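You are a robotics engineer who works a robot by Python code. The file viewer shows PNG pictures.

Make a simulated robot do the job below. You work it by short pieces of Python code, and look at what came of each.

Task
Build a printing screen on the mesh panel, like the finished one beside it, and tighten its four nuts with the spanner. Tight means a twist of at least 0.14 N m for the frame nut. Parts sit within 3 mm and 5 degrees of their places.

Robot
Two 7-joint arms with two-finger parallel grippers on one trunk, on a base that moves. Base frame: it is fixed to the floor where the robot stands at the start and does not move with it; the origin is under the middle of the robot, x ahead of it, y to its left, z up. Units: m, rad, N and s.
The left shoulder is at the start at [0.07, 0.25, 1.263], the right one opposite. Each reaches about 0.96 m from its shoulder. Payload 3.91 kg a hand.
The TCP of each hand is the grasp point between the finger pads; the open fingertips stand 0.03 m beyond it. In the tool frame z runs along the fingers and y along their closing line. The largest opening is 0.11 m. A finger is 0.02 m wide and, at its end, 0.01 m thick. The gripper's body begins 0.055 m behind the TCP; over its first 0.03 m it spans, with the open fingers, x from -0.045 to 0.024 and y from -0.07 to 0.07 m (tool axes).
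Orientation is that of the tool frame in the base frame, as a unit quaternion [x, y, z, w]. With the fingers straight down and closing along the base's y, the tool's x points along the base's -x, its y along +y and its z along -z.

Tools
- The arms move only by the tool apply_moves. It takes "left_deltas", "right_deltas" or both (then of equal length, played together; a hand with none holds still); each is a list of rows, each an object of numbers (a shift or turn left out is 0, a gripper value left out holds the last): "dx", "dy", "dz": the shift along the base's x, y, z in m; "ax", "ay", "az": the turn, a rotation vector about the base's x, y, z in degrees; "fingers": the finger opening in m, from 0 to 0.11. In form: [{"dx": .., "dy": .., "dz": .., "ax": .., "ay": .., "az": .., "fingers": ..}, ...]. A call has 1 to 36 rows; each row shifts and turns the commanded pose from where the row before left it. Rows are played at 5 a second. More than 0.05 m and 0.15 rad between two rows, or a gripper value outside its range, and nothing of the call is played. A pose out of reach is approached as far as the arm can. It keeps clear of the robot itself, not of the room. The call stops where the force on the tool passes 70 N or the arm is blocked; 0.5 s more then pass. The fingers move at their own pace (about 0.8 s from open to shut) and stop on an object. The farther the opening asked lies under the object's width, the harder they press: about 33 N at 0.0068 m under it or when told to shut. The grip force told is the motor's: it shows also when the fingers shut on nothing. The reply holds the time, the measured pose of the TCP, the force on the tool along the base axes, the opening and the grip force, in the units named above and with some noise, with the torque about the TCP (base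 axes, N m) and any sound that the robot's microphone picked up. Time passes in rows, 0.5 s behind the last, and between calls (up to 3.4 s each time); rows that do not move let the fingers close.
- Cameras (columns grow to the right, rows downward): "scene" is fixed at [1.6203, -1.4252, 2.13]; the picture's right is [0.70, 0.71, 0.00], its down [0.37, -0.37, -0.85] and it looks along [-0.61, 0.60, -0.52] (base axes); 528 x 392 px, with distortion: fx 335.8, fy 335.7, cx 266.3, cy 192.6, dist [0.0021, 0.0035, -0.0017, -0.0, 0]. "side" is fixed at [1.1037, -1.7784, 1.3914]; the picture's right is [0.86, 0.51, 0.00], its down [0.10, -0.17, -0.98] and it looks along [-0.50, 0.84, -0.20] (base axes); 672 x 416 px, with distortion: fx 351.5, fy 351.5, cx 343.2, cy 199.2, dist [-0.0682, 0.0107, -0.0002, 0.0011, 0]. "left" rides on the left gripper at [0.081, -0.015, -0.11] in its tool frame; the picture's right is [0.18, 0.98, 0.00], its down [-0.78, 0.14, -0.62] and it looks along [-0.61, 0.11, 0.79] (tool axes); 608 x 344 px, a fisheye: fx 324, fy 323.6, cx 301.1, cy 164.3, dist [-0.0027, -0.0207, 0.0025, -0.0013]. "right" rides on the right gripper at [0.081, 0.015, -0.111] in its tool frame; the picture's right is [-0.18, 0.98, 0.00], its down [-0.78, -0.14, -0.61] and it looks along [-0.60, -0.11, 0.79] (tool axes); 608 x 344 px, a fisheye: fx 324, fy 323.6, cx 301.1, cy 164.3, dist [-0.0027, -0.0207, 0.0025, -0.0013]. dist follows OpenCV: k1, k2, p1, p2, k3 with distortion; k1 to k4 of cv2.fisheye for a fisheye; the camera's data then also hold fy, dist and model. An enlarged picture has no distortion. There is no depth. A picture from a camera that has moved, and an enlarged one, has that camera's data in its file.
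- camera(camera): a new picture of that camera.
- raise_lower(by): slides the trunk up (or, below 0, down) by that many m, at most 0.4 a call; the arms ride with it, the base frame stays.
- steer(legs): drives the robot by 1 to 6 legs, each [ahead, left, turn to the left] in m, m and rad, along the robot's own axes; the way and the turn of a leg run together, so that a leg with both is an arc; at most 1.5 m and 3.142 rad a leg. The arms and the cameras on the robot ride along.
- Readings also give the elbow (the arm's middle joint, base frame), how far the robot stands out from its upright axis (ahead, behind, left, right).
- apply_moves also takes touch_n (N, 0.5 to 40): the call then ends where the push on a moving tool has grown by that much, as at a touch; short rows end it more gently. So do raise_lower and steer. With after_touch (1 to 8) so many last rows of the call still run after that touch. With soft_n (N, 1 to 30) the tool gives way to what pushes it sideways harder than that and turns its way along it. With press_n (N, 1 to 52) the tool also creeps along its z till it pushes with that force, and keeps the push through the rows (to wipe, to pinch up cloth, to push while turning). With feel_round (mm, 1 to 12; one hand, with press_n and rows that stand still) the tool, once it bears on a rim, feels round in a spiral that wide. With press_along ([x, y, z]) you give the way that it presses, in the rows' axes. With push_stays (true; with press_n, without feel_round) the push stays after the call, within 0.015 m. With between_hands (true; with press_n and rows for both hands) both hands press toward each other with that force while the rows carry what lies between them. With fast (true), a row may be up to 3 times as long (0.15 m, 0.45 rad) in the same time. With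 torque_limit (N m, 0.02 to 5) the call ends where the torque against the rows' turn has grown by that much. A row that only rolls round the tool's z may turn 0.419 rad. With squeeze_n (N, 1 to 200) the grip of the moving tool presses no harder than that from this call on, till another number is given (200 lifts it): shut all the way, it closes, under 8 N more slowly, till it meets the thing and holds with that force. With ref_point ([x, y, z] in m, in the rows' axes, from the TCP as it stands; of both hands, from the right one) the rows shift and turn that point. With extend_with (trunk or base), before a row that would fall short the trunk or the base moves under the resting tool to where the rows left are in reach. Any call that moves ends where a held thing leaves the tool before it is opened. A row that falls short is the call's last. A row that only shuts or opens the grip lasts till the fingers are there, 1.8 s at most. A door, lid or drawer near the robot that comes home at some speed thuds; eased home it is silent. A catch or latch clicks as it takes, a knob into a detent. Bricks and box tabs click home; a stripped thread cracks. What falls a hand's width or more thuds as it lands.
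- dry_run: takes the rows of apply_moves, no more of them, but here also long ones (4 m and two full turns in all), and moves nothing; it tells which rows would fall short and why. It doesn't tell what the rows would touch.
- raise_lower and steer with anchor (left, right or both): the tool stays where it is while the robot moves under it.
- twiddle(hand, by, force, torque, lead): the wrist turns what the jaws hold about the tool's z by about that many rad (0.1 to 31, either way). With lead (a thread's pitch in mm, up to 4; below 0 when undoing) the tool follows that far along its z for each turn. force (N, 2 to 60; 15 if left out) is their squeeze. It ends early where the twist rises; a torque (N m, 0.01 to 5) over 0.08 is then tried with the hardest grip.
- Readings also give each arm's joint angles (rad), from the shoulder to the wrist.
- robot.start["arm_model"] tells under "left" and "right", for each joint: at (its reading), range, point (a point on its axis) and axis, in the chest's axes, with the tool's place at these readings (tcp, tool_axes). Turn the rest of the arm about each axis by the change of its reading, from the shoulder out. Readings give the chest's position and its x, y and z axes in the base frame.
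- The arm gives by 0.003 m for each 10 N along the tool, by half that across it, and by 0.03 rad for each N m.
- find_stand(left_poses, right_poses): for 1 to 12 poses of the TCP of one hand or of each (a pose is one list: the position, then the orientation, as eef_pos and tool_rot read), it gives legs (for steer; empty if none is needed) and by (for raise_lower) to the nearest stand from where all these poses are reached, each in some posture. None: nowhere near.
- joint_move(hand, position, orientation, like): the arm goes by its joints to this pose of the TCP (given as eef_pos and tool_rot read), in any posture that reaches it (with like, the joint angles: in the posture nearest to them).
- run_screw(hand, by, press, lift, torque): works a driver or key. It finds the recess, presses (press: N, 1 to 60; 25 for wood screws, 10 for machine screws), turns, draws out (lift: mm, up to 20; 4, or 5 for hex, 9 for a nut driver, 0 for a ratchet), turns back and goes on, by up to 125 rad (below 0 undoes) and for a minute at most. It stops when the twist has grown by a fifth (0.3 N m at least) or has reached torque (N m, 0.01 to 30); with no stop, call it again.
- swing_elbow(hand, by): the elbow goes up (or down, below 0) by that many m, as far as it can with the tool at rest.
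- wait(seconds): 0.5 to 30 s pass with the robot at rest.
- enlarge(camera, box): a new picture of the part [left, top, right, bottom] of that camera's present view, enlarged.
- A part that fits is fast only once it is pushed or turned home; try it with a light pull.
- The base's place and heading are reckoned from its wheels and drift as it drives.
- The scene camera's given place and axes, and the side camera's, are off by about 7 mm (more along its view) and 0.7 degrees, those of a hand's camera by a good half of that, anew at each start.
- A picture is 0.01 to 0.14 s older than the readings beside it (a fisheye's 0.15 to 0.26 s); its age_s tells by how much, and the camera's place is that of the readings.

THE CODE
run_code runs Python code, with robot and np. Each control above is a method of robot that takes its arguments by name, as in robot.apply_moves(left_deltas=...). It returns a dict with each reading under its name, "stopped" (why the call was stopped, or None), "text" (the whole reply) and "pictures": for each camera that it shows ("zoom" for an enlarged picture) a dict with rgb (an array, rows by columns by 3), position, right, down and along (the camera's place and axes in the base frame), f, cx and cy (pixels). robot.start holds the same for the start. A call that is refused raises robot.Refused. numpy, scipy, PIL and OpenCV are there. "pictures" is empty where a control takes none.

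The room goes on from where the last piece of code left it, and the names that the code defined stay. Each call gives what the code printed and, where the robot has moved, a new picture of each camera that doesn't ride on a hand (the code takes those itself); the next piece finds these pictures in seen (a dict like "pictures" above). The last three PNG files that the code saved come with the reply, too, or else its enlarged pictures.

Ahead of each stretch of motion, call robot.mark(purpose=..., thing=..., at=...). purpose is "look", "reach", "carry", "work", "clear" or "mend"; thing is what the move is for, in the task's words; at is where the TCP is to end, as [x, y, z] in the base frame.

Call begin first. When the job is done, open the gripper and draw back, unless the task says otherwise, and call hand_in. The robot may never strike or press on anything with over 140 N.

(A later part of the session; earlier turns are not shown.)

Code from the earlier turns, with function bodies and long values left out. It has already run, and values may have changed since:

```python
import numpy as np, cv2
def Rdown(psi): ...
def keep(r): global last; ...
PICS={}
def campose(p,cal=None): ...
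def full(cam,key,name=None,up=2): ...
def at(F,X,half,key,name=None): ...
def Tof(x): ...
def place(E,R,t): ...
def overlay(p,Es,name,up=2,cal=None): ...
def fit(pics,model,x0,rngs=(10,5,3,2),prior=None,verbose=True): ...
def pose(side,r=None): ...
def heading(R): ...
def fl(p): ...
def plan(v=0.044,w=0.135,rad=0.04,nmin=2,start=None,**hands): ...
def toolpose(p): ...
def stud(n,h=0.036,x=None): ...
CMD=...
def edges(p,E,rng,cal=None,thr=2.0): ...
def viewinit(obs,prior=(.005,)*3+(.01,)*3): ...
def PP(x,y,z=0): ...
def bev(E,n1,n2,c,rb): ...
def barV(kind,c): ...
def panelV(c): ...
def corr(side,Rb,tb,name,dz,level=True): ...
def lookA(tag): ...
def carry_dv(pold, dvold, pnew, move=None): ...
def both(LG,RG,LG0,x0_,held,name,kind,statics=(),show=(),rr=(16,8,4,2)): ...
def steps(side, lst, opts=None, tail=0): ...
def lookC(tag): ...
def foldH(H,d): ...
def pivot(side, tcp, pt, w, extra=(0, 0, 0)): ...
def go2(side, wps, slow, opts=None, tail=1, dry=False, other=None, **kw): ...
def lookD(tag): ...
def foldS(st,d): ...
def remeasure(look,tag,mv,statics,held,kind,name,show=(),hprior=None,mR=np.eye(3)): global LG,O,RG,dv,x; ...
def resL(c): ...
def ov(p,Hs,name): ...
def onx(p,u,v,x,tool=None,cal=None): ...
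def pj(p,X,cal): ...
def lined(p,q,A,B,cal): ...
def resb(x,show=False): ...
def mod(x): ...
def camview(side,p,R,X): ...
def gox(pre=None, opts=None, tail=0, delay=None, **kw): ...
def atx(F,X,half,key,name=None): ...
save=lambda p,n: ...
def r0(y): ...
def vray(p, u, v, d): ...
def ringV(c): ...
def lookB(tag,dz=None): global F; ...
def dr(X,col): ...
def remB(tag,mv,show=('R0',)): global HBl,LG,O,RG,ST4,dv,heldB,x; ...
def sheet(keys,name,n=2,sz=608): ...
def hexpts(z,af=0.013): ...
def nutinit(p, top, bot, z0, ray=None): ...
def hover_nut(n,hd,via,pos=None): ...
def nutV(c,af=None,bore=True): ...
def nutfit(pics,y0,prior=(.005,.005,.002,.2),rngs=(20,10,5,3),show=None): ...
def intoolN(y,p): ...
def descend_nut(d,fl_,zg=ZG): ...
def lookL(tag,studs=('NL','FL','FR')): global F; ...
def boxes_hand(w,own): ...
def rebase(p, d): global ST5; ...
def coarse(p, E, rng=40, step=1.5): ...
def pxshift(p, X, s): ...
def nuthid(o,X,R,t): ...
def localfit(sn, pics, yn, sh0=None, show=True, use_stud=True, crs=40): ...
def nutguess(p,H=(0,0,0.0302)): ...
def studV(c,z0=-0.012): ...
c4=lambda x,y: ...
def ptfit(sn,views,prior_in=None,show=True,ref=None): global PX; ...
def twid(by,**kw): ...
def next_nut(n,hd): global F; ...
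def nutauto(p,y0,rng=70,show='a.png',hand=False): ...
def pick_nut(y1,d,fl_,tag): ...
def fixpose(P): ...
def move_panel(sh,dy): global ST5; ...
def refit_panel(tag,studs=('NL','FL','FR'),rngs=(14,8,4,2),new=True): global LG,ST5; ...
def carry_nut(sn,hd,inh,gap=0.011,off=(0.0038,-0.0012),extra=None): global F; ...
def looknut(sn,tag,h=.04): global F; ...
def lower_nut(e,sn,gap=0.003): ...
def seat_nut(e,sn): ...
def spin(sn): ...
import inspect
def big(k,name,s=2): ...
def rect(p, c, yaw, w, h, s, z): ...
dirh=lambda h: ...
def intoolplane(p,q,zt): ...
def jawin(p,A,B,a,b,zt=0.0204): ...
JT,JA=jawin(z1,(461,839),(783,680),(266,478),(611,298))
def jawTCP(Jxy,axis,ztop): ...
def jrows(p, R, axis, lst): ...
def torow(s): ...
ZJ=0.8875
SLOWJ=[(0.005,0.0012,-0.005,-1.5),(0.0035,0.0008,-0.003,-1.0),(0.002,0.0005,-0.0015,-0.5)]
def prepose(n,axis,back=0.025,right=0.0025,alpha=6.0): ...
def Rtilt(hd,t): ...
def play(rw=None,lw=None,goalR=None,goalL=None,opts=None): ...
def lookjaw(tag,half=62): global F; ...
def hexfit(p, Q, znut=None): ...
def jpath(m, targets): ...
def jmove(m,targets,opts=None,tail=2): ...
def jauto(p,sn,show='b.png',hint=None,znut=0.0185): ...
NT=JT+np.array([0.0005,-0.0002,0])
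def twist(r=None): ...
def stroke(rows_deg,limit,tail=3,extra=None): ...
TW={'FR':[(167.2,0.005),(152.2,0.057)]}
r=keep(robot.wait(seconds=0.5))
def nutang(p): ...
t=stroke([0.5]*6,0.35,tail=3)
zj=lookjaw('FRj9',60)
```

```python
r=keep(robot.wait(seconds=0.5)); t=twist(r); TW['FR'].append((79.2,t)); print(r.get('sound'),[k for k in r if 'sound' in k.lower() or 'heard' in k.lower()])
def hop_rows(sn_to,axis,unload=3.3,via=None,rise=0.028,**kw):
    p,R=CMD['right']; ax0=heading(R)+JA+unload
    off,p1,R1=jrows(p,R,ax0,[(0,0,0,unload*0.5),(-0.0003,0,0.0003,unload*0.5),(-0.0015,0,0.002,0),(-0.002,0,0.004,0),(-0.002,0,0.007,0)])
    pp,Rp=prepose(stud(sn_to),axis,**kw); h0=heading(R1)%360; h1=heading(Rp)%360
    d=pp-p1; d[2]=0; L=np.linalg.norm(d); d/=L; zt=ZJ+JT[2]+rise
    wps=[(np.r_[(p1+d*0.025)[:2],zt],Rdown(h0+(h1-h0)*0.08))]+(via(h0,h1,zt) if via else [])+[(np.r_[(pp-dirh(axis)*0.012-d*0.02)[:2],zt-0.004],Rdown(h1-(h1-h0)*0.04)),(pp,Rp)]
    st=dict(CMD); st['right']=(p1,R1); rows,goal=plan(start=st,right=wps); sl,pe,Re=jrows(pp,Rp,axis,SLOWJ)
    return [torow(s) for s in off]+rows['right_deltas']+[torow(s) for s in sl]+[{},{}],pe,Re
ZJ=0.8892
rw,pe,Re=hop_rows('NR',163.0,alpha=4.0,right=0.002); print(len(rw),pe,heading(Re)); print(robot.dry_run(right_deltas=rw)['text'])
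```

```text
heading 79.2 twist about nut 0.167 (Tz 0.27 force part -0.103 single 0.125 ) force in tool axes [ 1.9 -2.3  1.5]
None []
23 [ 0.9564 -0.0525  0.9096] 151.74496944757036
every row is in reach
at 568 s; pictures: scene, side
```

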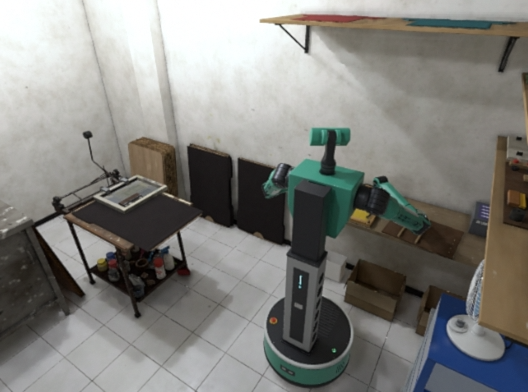

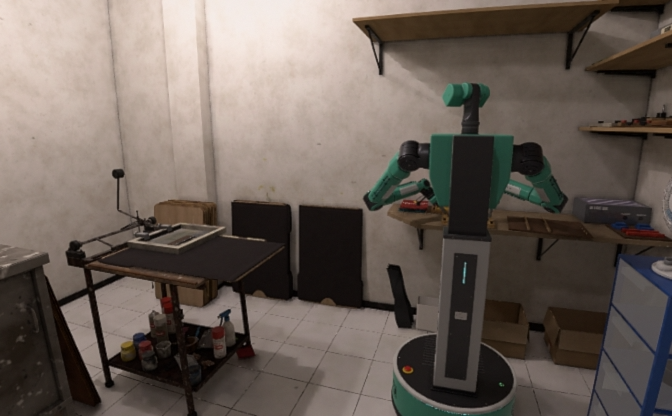

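```python
t=stroke([0.5]*6,0.22,tail=2); TW['FR'].append((heading(pose('right')[1])%360,t))
zj=lookjaw('FRj10',60); nutang(zj)
r=keep(robot.wait(seconds=0.5)); t=twist(r)
zj=lookjaw('FRj11',60); nutang(zj)
```

```text
right [0.8825 0.1154 0.9099] hd 76.63 zax [-0.0037  0.0024 -1.    ] F [-1.4  0.2 -1.2] T [-0.08 -0.07  0.28] w 0.0136 g 33.4  err mm [-0.5909  0.2679 -0.6   ] deg [ 0.1398 -0.0419  0.4525] 
   q [0.826, 0.543, -0.96, 1.709, -2.176, 1.782, 1.148] elb [ 1.1602 -0.12    1.0337]
  t 569.2 chest z 1.262 {'stopped': None, 'left_mean force': [1.04, -1.13, 17.65], 'left_still pressing with': 18, 'right_mean force': [-1.1, -0.88, -1.62], "right joints allow a turn about the tool's z of": [2.094, -4.363]}
heading 76.6 twist about nut 0.224 (Tz 0.28 force part -0.056 single 0.213 ) force in tool axes [-0.8 -1.1  1.6]
fit [0.8904 0.1636 0.8781 3.2508] n [95] med 0.239
{'J': array([-1.66, -0.89]), 'T': array([ 8.11, -1.64]), 'alpha': -4.39, 'axis': 95.82, 'dz': np.float64(-0.69)}
heading 76.5 twist about nut 0.287 (Tz 0.33 force part -0.043 single 0.269 ) force in tool axes [-1.1 -0.8  1.6]
fit [0.8903 0.1636 0.8781 3.2493] n [94] med 0.246
{'J': array([-1.66, -0.9 ]), 'T': array([ 8.12, -1.64]), 'alpha': -4.32, 'axis': 95.76, 'dz': np.float64(-0.73)}
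at 570 s; pictures: scene, side, b.png
```

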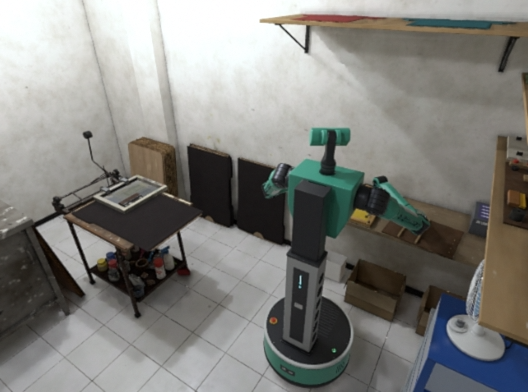

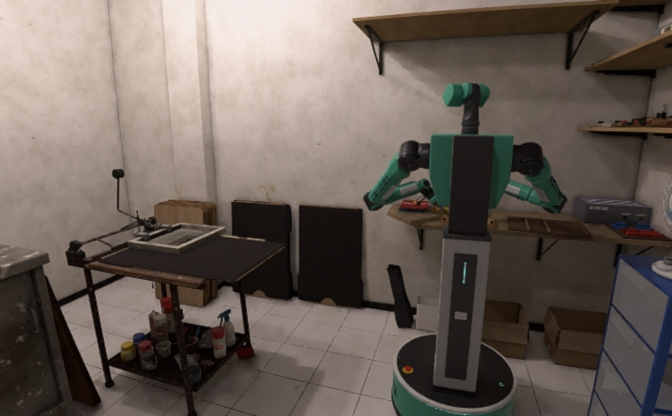

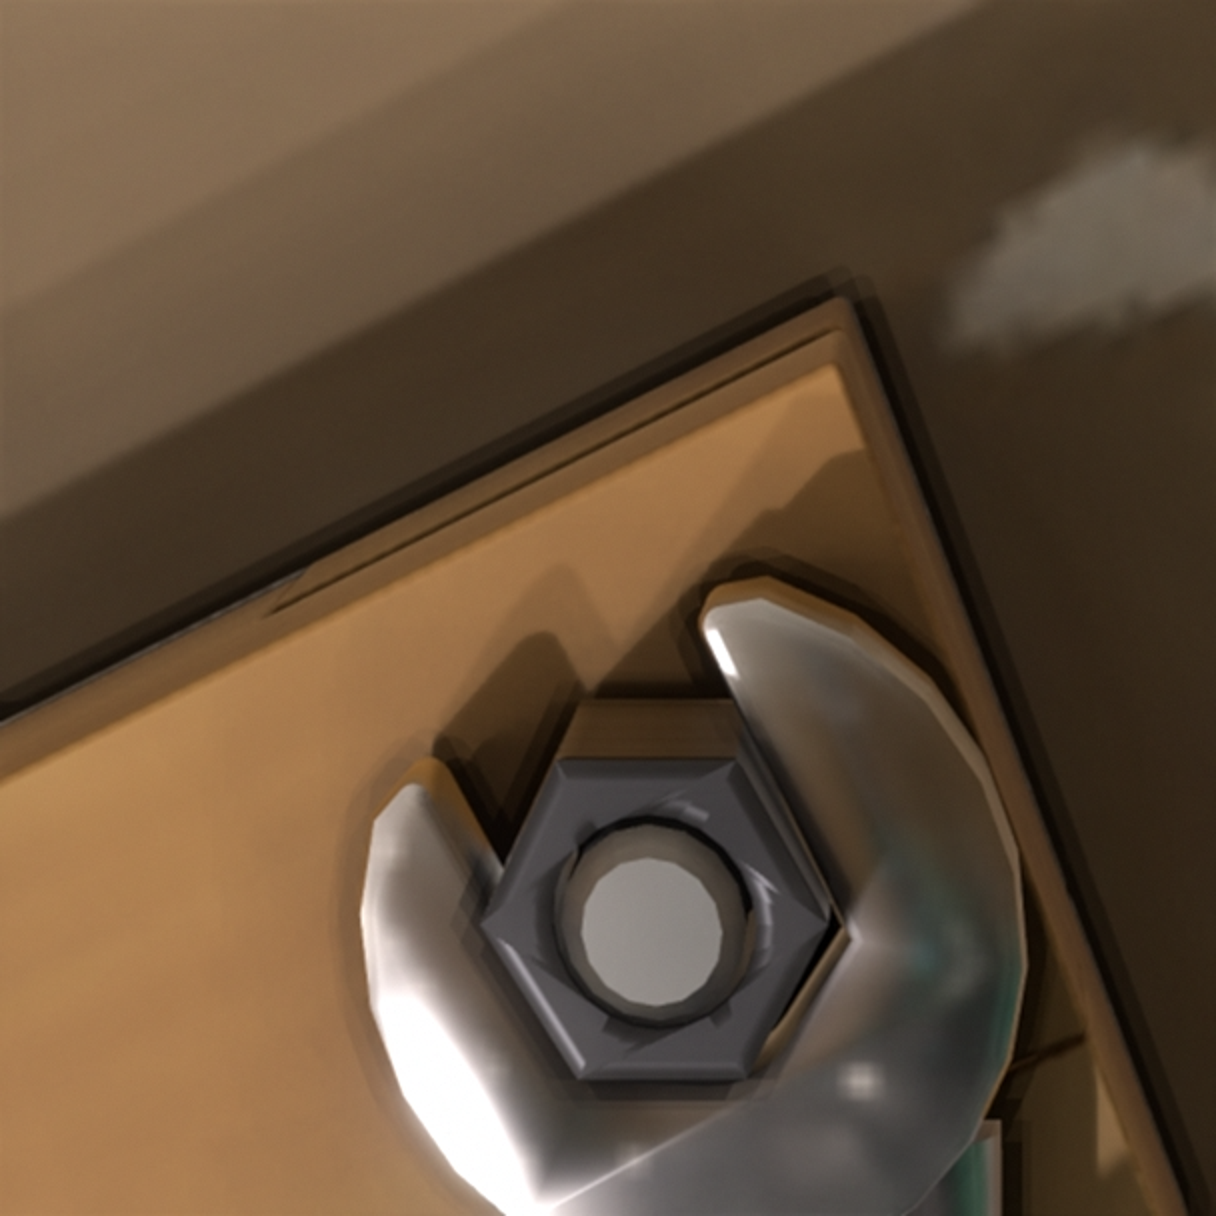

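```python
TW['FR']+=[(76.6,0.224),(76.5,0.287)]
rw,pe,Re=hop_rows('NR',163.0,alpha=6.0,right=0.0028)
robot.mark(purpose='carry',thing='spanner, to the near right nut',at=fl(pe))
play(rw,None,(pe,Re))
zj=lookjaw('NRj0',62); F=full('left','NRj0_l'); at(F,stud('NR',.03)+[0.02,-0.01,0],40,'NRj0_lz','c.png')
```

```text
right [ 0.9574 -0.0485  0.908 ] hd 153.87 zax [-0.0012  0.0026 -1.    ] F [-0.9  0.5 -0.9] T [-0.03  0.02  0.04] w 0.0136 g 33.1  err mm [ 0.0248  1.7787 -1.6   ] deg [0.1481 0.0658 0.1284] 
   q [0.778, 0.972, -1.168, 2.227, -2.077, 1.604, 0.054] elb [ 1.29   -0.2095  1.0939]
  t 574.4 chest z 1.2632 {'stopped': None, 'left_mean force': [0.09, -1.13, 18.41], 'left_still pressing with': 18, 'right_mean force': [0.35, 0.47, -0.53], "right joints allow a turn about the tool's z of": [3.142, -3.142]}
at 574 s; pictures: scene, side, b.png, c.png
```

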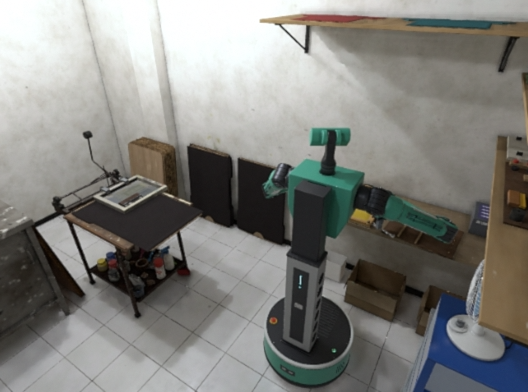

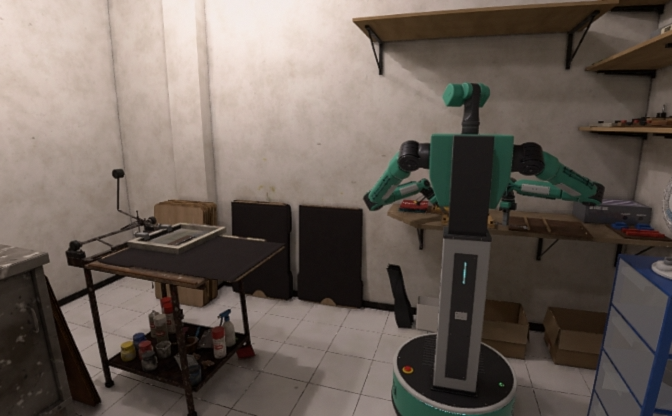

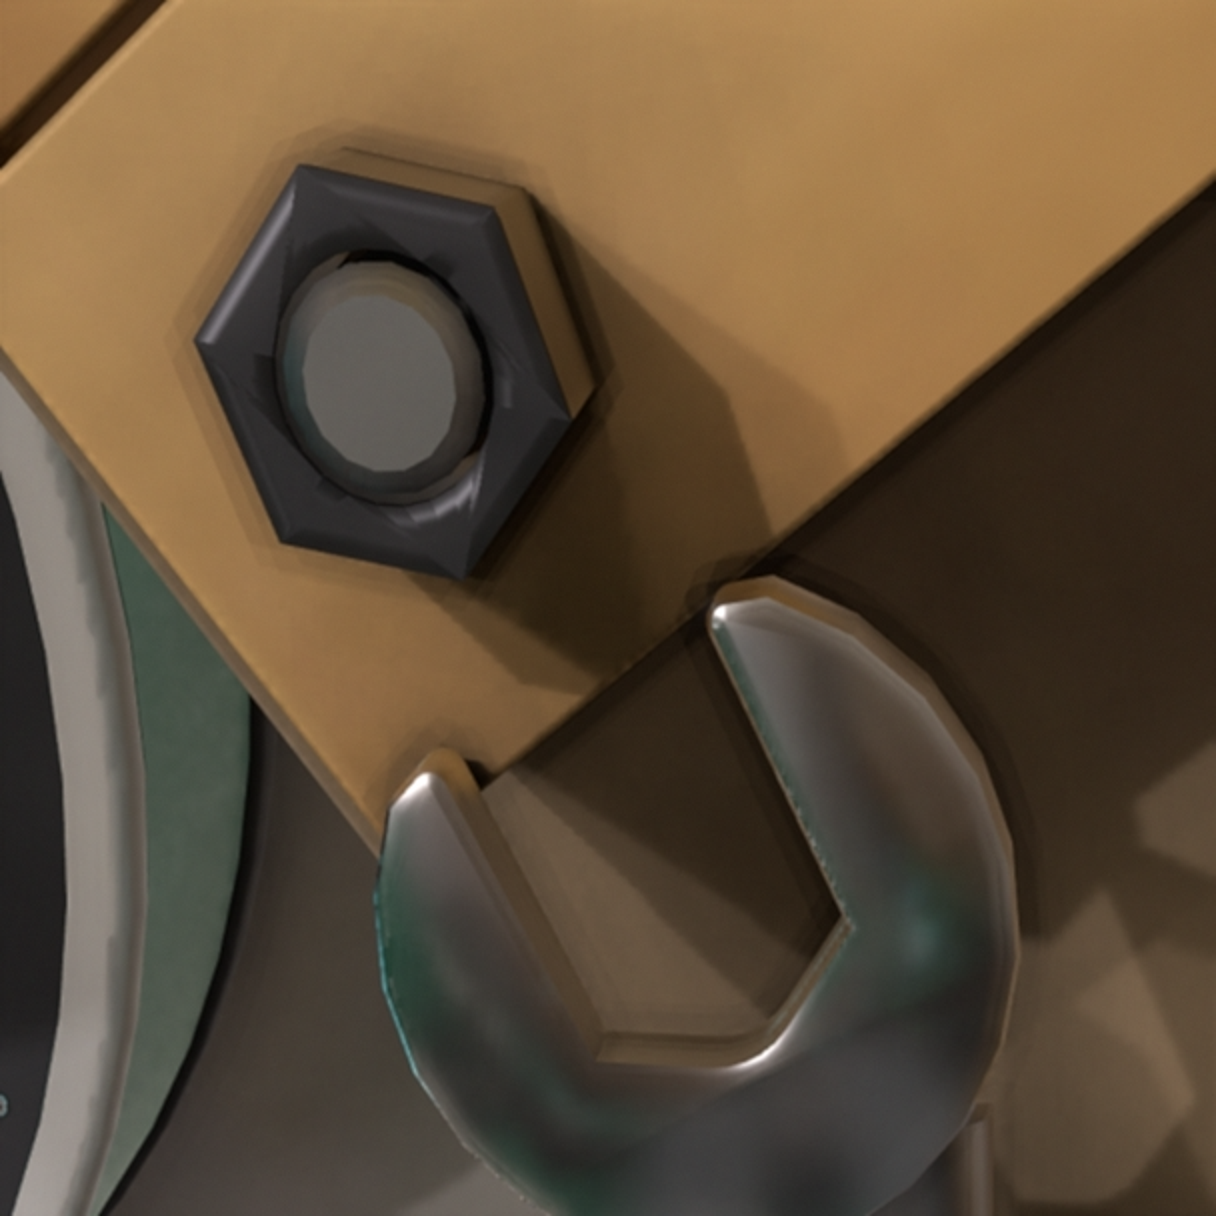

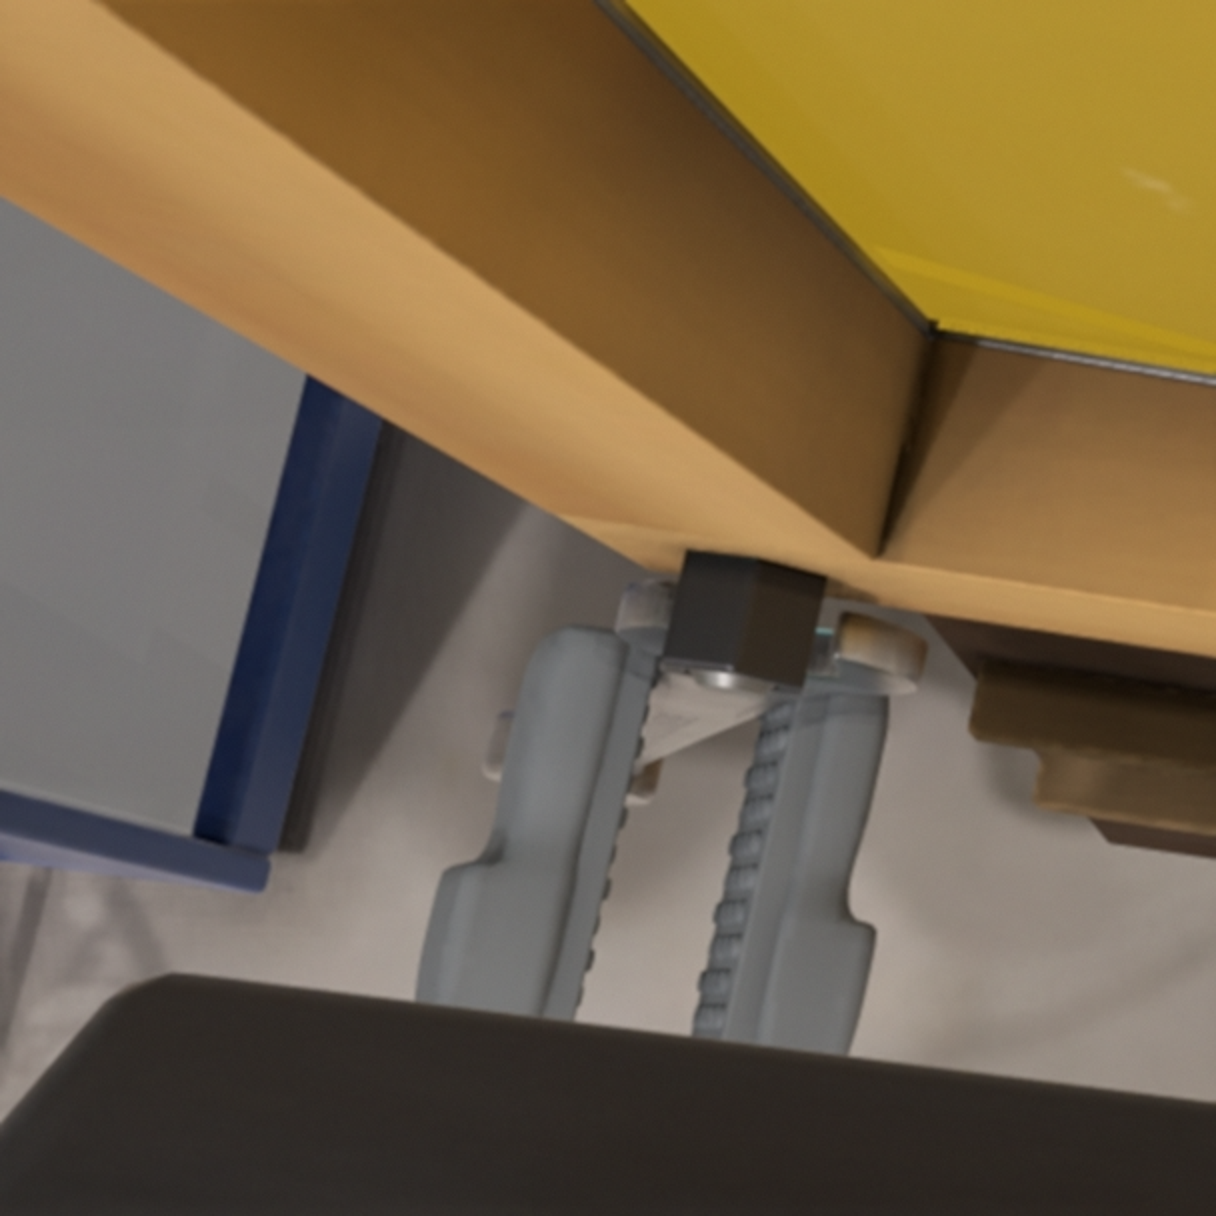

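```python
JT,JA=jawin(zj,(594,1061),(852,925),(441,779),(711,624)); NT=JT+np.array([0.0008,-0.0002,0])
def jm(p,sn,show='a.png'):
    # jaw against nut, with the depth from the fit and the side bias found on the first nut
    import io,contextlib
    with contextlib.redirect_stdout(io.StringIO()): m=jauto(p,sn,show=None); zn=JT[2]+m['dz']; m=jauto(p,sn,show=show,znut=zn)
    for k in 'JT': m[k]=m[k]+[0,0.0006]
    print({k:(np.round(v*1e3,2) if k in('J','T','dz') else round(float(v),2)) for k,v in m.items()}); return m
m=jm(zj,'NR',None); a_=m['alpha']; T=m['T']*1e3
def approach(m,Tx=-4.6,Ty=-0.9,dz=0.0):
    T=m['T']*1e3; a_=m['alpha']
    return jmove(m,[(T[0]+(Tx-T[0])*f,T[1]+(Ty-T[1])*g,a_,dz*h) for f,g,h in zip((0.3,0.62,0.86,1.0),(0.4,0.75,0.93,1.0),(0.4,0.35,0.25,0))],opts=dict(touch_n=3))
robot.mark(purpose='carry',thing='spanner, onto the near right nut',at=fl(jawTCP(stud('NR'),163,ZJ)[0]))
approach(m,dz=1.0)
zj=lookjaw('NRj1',50); m=jm(zj,'NR')
```

```text
width 13.381273281134229 13.442828509308635 len 13.36119442586249 13.413419181845962 J [47.5366 -2.2913 20.4   ] angle 15.712484890183081
{'J': array([-22.7 ,  -2.07]), 'T': array([-12.96,  -0.97]), 'alpha': 6.48, 'axis': 162.98, 'dz': np.float64(-1.76)}
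right [ 0.9493 -0.0473  0.9097] hd 153.87 zax [-0.0012  0.0026 -1.    ] F [-0.1  0.8 -0.5] T [ 0.01 -0.    0.  ] w 0.0136 g 33.5  err mm [-0.0282  0.6373 -0.9   ] deg [0.1481 0.0658 0.1284] 
   q [0.785, 0.949, -1.171, 2.224, -2.079, 1.618, 0.066] elb [ 1.2826 -0.2069  1.0936]
  t 575.8 chest z 1.2632 {'stopped': None, 'left_mean force': [0.15, -1.55, 18.13], 'left_still pressing with': 18, 'right_mean force': [0.29, 0.04, -0.44], "right joints allow a turn about the tool's z of": [3.142, -3.142]}
Traceback (most recent call last):
  File "code119", line 16, in nutauto
    y=nutfit([p],y0,rngs=(8,5,3,2),prior=(.005,.005,.003,.2),show=show); return y,*intoolN(y,p)
  File "code104", line 15, in nutfit
    y=fit(pics,mod,y0,rngs=rngs,prior=prior)
  File "code13", line 71, in fit
    s=least_squares(res,x,loss='cauchy',f_scale=max(0.3,rg/8),x_scale=1e-3); x=s.x
  File "code13", line 68, in res
    E=model(x); r=[((proj(p,E[ok,:3])-q[ok])*n[ok]).sum(1) for p,(ok,q,n) in zip(pics,obs)]
                            ~^^^^^^^
IndexError: boolean index did not match indexed array along axis 0; size of axis is 88 but size of corresponding boolean axis is 108
at 576 s; pictures: scene, side, b.png
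```

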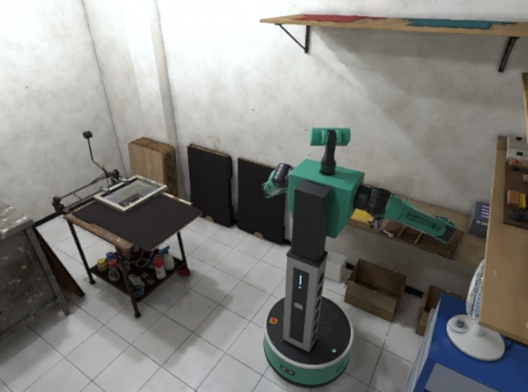

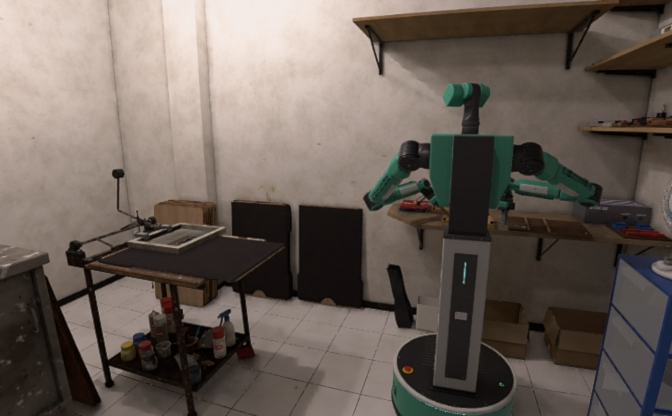

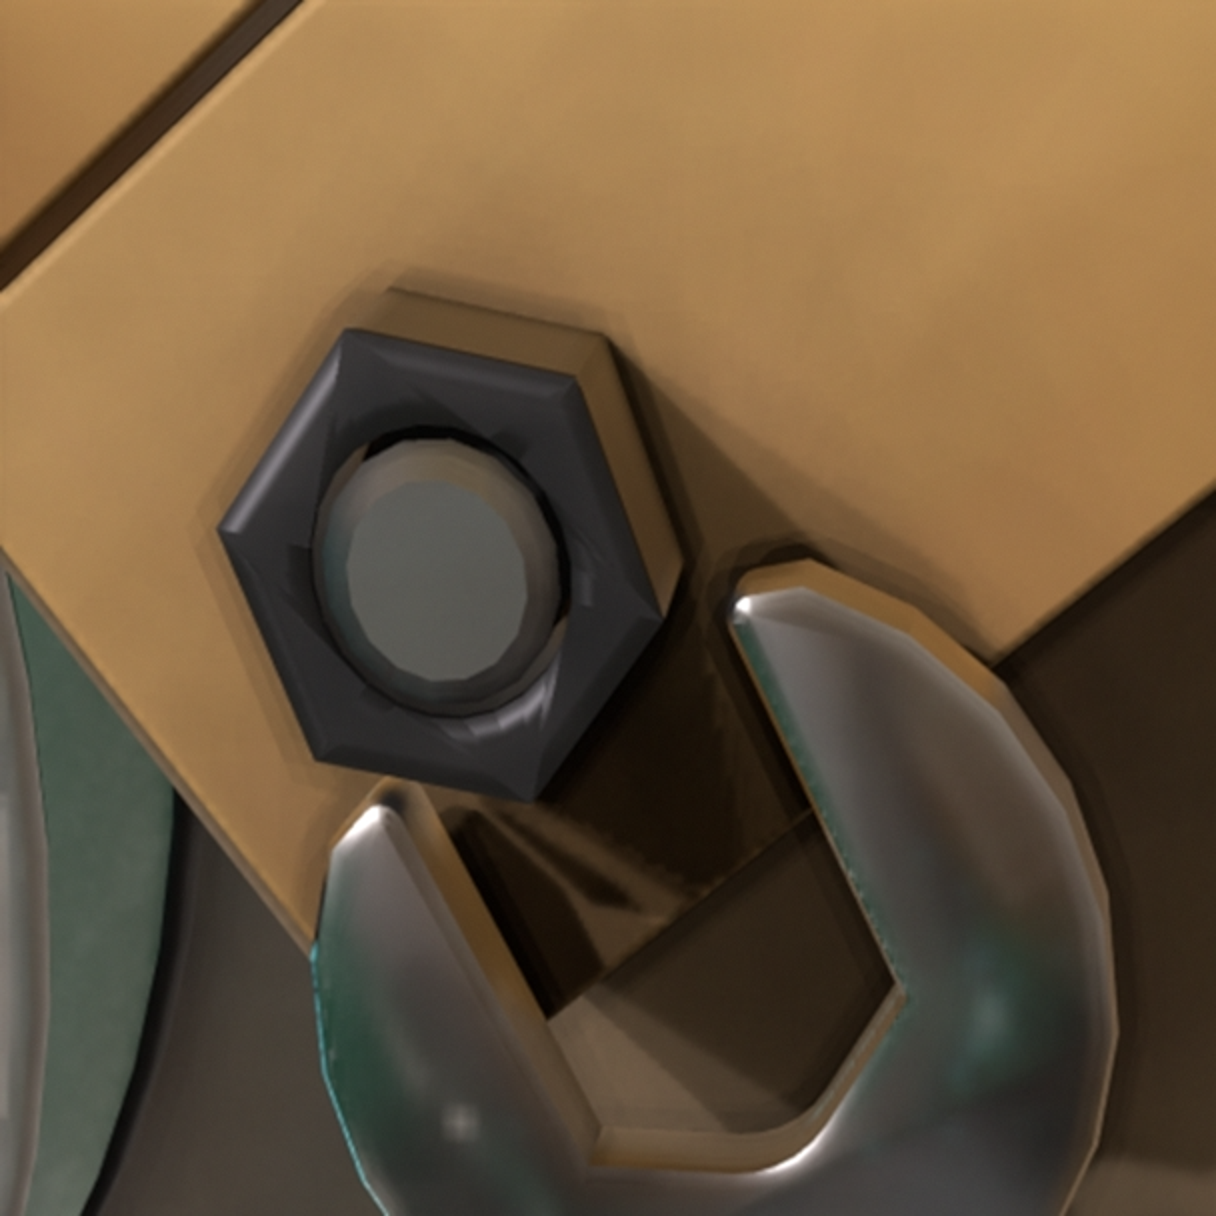

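```python
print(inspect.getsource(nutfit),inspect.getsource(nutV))
def nutfit(pics,y0,rngs=(8,5,3,2),prior=(.005,.005,.003,.2),show=None):
    y=np.array(y0,float); o=campose(pics[0])[0]
    for rg in rngs:
        R,t=Tof(y); V=nutV(R.T@(o-t)); mod=lambda x:place(V,*Tof(x))
        import io,contextlib
        with contextlib.redirect_stdout(io.StringIO()) as buf: y=fit(pics,mod,y,rngs=(rg,),prior=prior)
    print(buf.getvalue().strip())
    if show: overlay(pics[0],mod(y),show)
    return y
m0=hexfit(zj,[(344,328),(575,377),(662,617),(532,802),(316,760),(218,530)])
m=jm(zj,'NR')
```

```text
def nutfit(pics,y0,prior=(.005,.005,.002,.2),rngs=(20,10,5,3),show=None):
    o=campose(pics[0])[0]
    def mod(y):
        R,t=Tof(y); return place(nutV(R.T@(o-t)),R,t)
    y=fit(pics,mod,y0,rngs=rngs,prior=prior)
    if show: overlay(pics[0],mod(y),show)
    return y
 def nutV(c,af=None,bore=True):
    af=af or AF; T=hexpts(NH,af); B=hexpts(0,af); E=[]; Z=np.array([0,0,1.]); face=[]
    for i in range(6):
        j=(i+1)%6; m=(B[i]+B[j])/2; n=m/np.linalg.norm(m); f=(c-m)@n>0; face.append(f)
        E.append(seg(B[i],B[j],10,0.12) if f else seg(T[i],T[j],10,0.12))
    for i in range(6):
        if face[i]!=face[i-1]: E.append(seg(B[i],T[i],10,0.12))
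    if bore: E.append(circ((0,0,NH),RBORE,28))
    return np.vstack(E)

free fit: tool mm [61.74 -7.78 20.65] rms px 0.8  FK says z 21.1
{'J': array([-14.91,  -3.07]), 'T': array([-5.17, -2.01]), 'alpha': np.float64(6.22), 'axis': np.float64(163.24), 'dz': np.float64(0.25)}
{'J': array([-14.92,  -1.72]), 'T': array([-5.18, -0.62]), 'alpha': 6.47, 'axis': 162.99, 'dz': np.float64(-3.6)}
at 576 s; pictures: a.png
```

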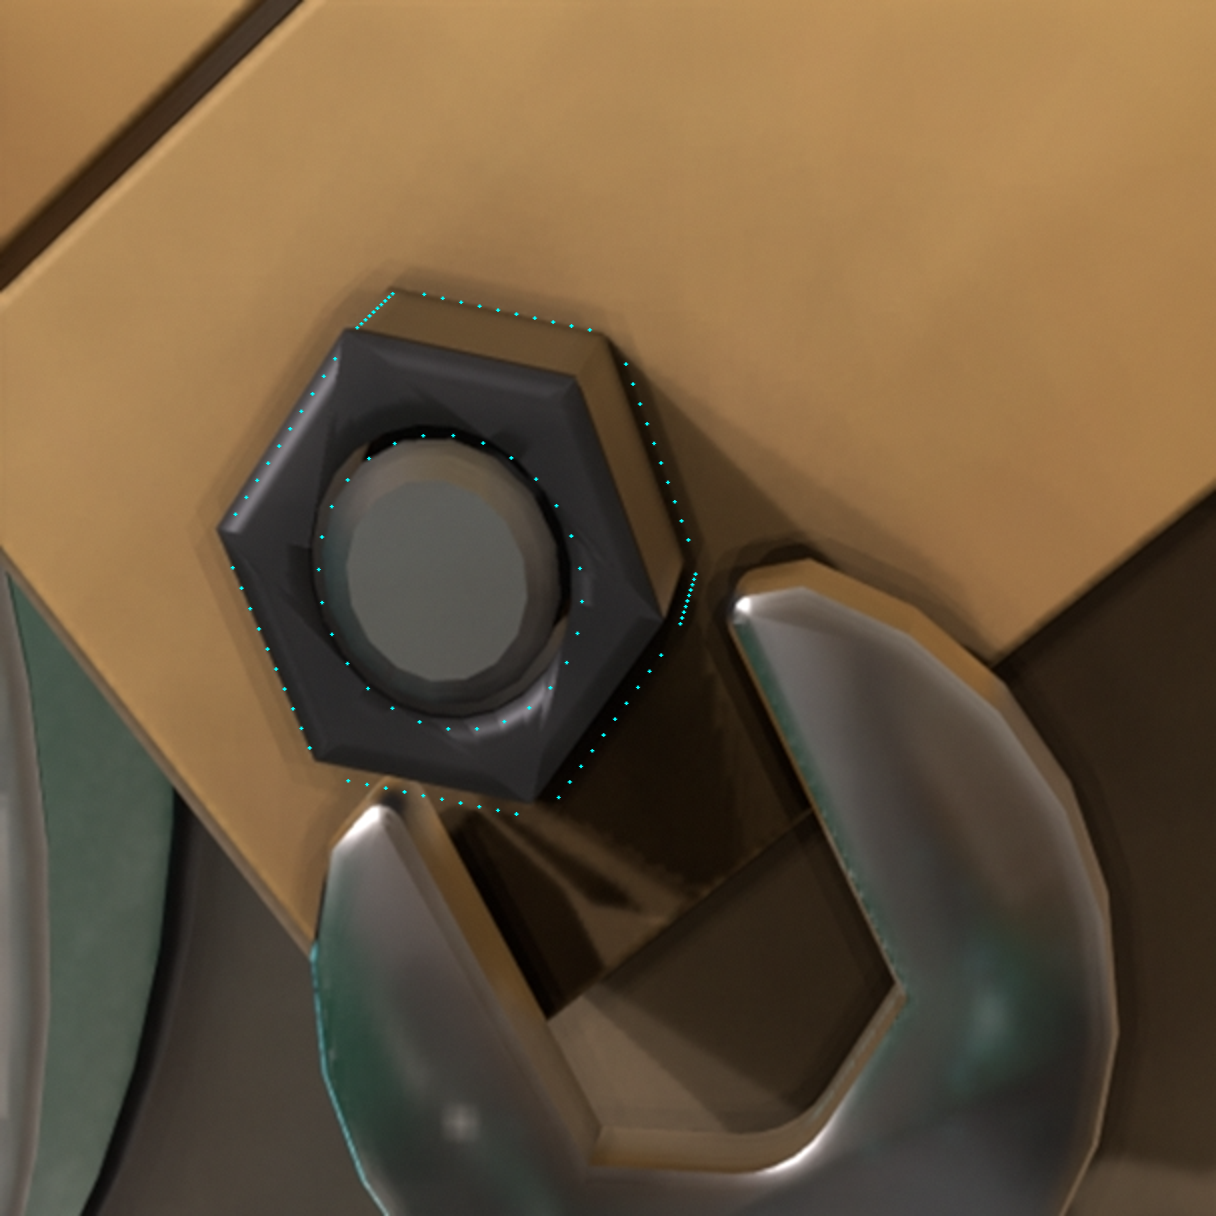

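```python
def hm(p,Q):
    m=hexfit(p,Q)
    for k in 'JT': m[k]=m[k]+[0,0.0008]
    return m
def insert(m,over=0.7):
    T=m['T']*1e3; a=m['alpha']; y=lambda g:T[1]+(over-T[1])*g
    return jmove(m,[(min(-4.3,T[0]+0.8) if T[0]<-4.3 else T[0],y(0.3),a),(max(-4.0,T[0]),y(0.65),a),(-3.7,y(0.92),a),(-3.0,over,a),(-1.8,over,a-0.3),(0,over,a*0.75),(2.3,over,a*0.48),(4.9,over,a*0.22),(7.2,over-0.1,a*0.05),(8.6,over-0.2,0),(9.2,over-0.2,0)],opts=dict(touch_n=7))
m=hm(zj,[(344,328),(575,377),(662,617),(532,802),(316,760),(218,530)])
insert(m); twist()
zj=lookjaw('NRj2',60)
```

```text
free fit: tool mm [61.74 -7.78 20.65] rms px 0.8  FK says z 21.1
{'J': array([-14.91,  -3.07]), 'T': array([-5.17, -2.01]), 'alpha': np.float64(6.22), 'axis': np.float64(163.24), 'dz': np.float64(0.25)}
right [ 0.9326 -0.049   0.9102] hd 147.52 zax [ 0.0016  0.0037 -1.    ] F [ 0.4 -0.  -0.9] T [ 0.01  0.02 -0.01] w 0.0135 g 33.5  err mm [ 0.0889  2.0568 -0.4   ] deg [ 0.2092 -0.0938 -0.0086] 
   q [0.777, 0.904, -1.166, 2.229, -2.1, 1.651, 0.211] elb [ 1.2734 -0.1966  1.0822]
  t 578.6 chest z 1.2632 {'stopped': None, 'left_mean force': [0.11, -1.15, 18.3], 'left_still pressing with': 18, 'right_mean force': [0.39, -0.5, -0.45], "right joints allow a turn about the tool's z of": [2.967, -3.316]}
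heading 147.5 twist about nut -0.029 (Tz -0.01 force part -0.019 single -0.001 ) force in tool axes [-0.5 -0.4  0.4]
at 579 s; pictures: scene, side, b.png
```

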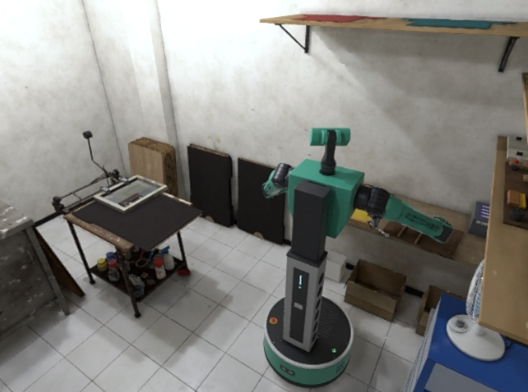

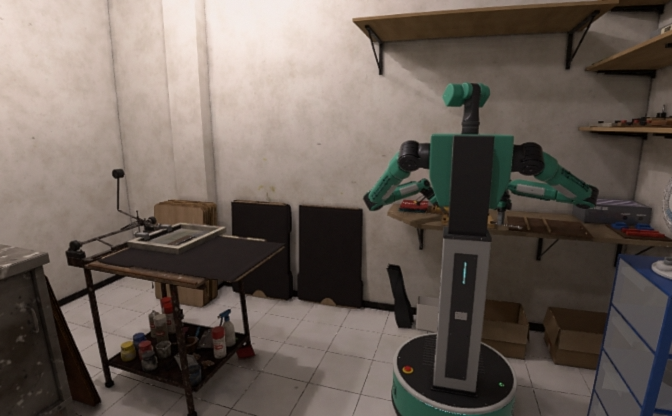

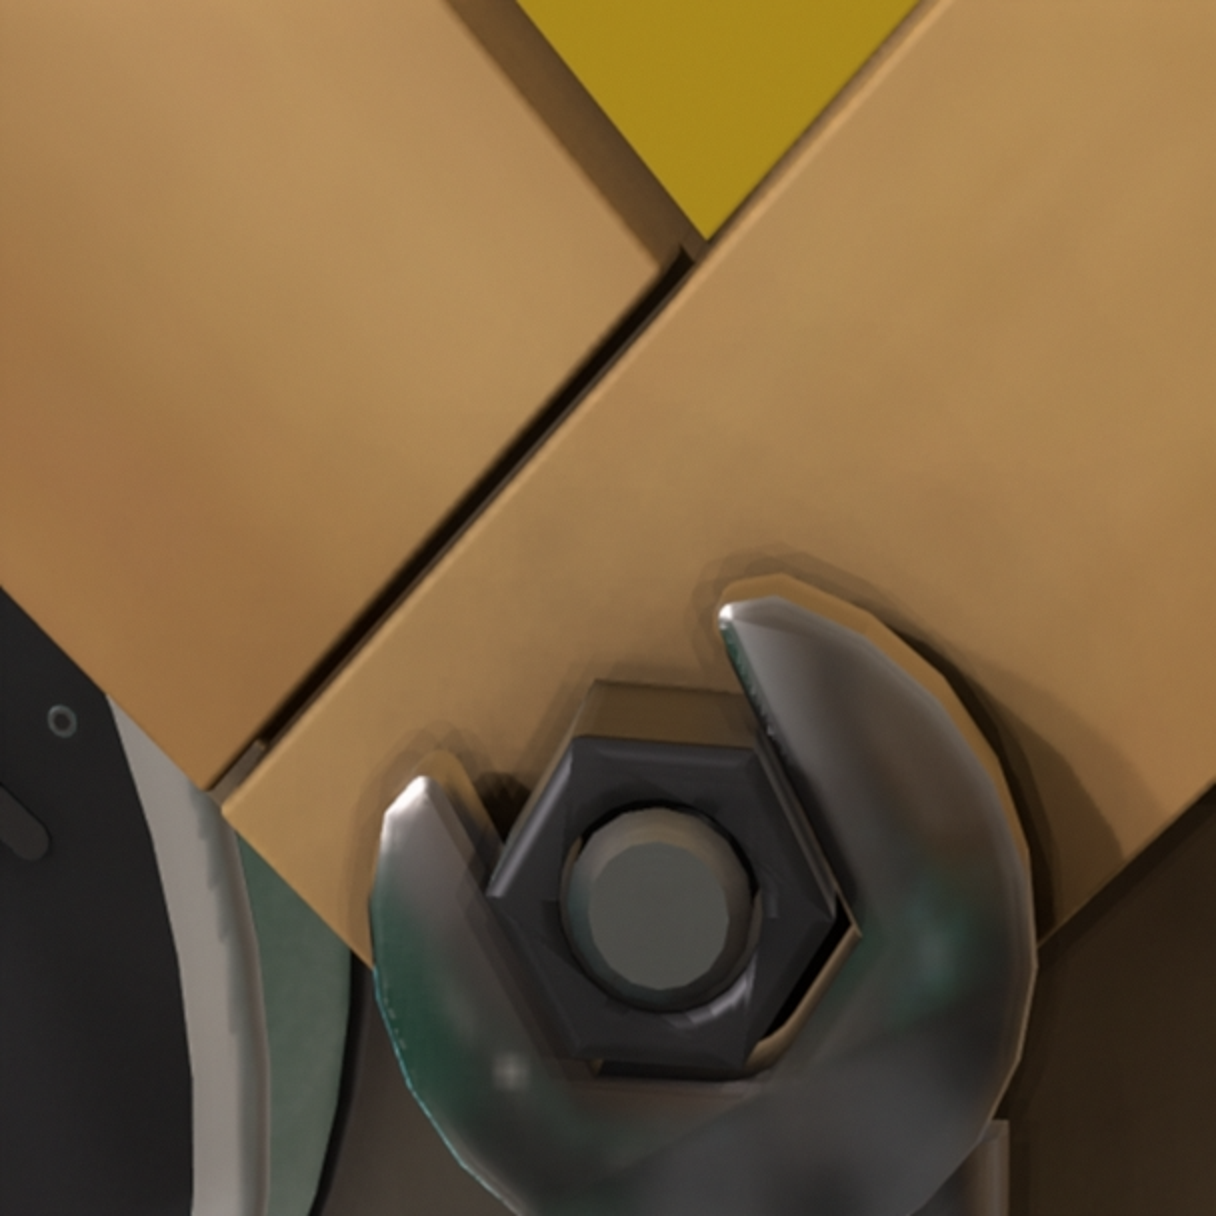

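```python
NT=intoolplane(zj,(662,901),0.020); print(NT*1e3)
def arcrows(deg):
    p,R=CMD['right']; out=[]; c=p+R@NT
    for x in deg: s,p=pivot('right',p,c,(0,0,-x)); out.append(torow(s))
    return out,p
rw,pe=arcrows([5]*22); txt=robot.dry_run(right_deltas=rw)['text']; print(txt)
if 'every row' in txt:
    robot.mark(purpose='work',thing='near right nut, tightened with the spanner',at=fl(arcrows([96])[1]))
    t=stroke([2,4]+[5.0]*11+[4,4,3.5,3,3,2.5,2,1.5,0.5],0.3,tail=2,extra=0.0006*dirh(115)); TW['NR']=[(heading(pose('right')[1])%360,t)]
    zj=lookjaw('NRj3',60)
```

```text
[48.7682 -2.9327 20.    ]
every row is in reach
right [ 0.8703 -0.0722  0.9093] hd 62.92 zax [ 0.0042 -0.0047 -1.    ] F [ 2.  -0.5 -1.5] T [ 0.04 -0.14  0.17] w 0.0136 g 32.9  err mm [ 0.6809 -0.7963 -1.3   ] deg [-0.2702 -0.2416  0.3891] 
   q [0.745, 0.726, -1.175, 2.243, -2.162, 1.772, 1.817] elb [ 1.2216 -0.1698  1.0382]
  t 585.5 chest z 1.2645 {'stopped': None, 'left_mean force': [0.01, -0.96, 18.11], 'left_still pressing with': 18, 'right_mean force': [1.39, 0.77, -1.49], "right joints allow a turn about the tool's z of": [1.396, -5.061]}
heading 62.9 twist about nut 0.232 (Tz 0.17 force part 0.062 single 0.271 ) force in tool axes [1.  1.2 1.5]
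at 586 s; pictures: scene, side, b.png
```

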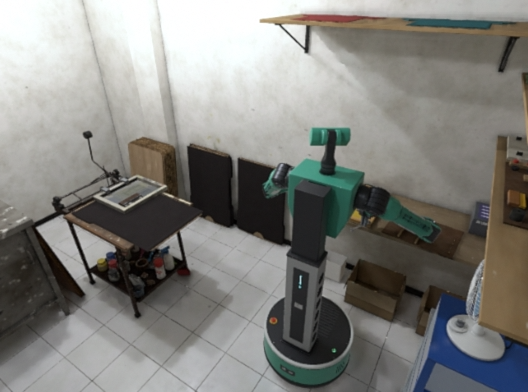

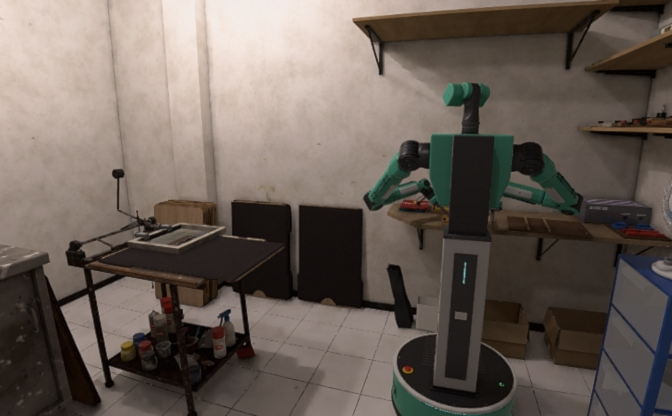

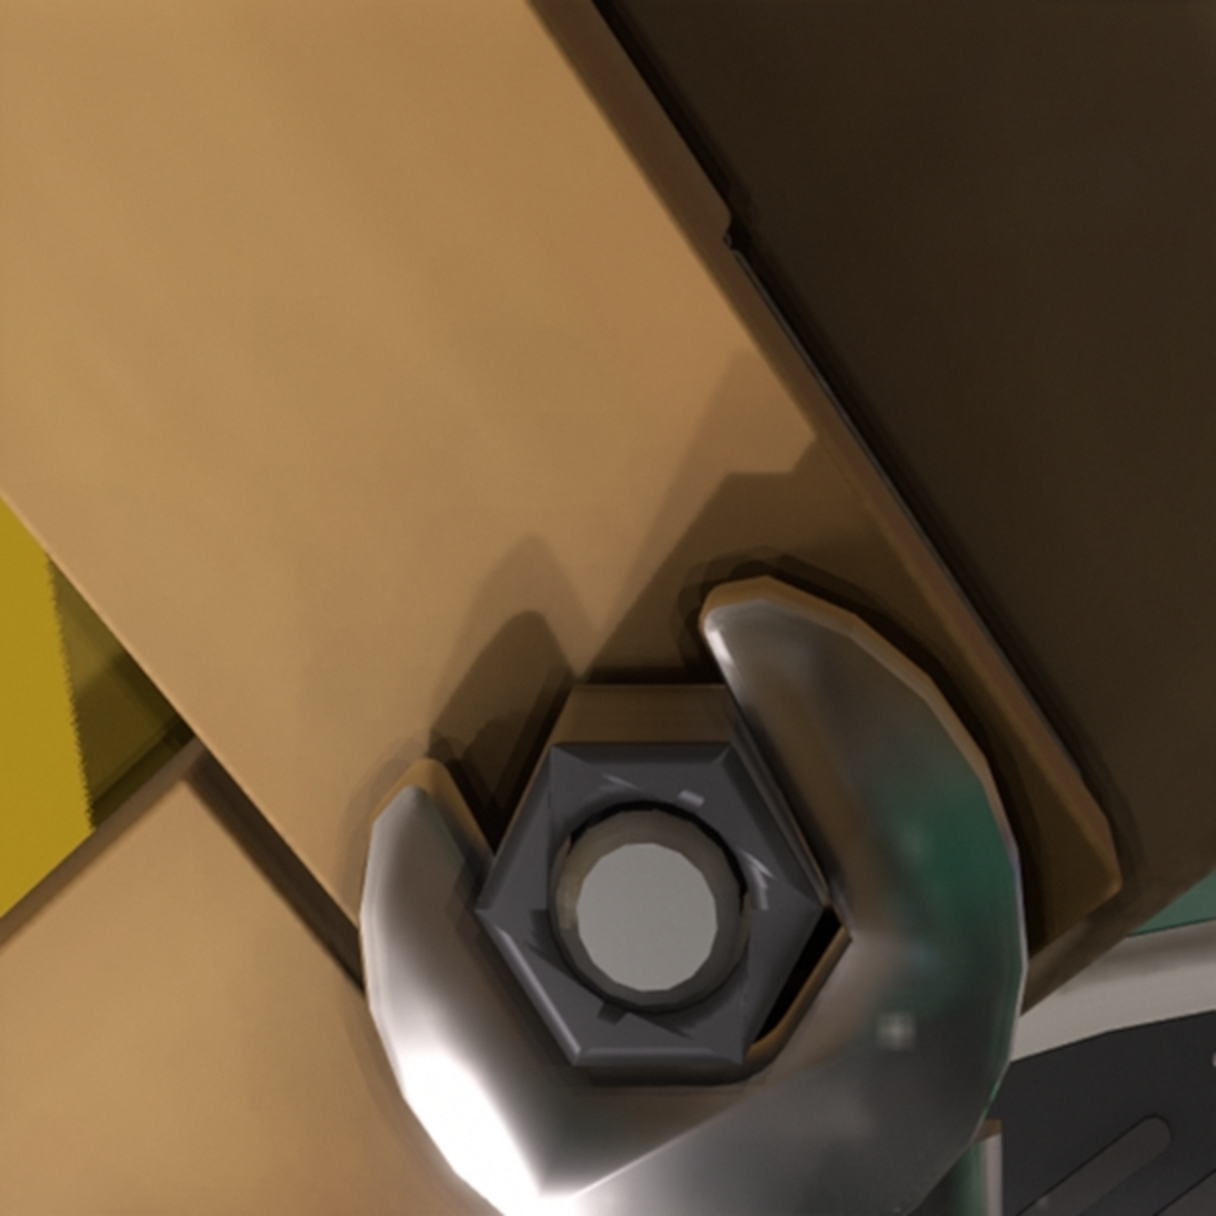

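```python
def confirm(sn,t,need=0.22):
    ts=[t]+[twist(keep(robot.wait(seconds=0.5))) for _ in range(2)]; print('mean',np.mean(ts).round(3)); TW.setdefault(sn,[]).append((heading(pose('right')[1])%360,np.mean(ts))); return np.mean(ts)
tm=confirm('NR',t)
if tm<0.22:
    t=stroke([0.7,1.2,1.2,1.2,0.7],0.25,tail=2); tm=confirm('NR',t)
zj=lookjaw('NRj4',60); full('left','NRj4_l','a.png')
```

```text
heading 62.9 twist about nut 0.227 (Tz 0.15 force part 0.077 single 0.176 ) force in tool axes [1.4 1.5 1.6]
heading 62.9 twist about nut 0.221 (Tz 0.16 force part 0.061 single 0.152 ) force in tool axes [1.8 1.1 1.3]
mean 0.227
at 587 s; pictures: scene, side, b.png, a.png
```

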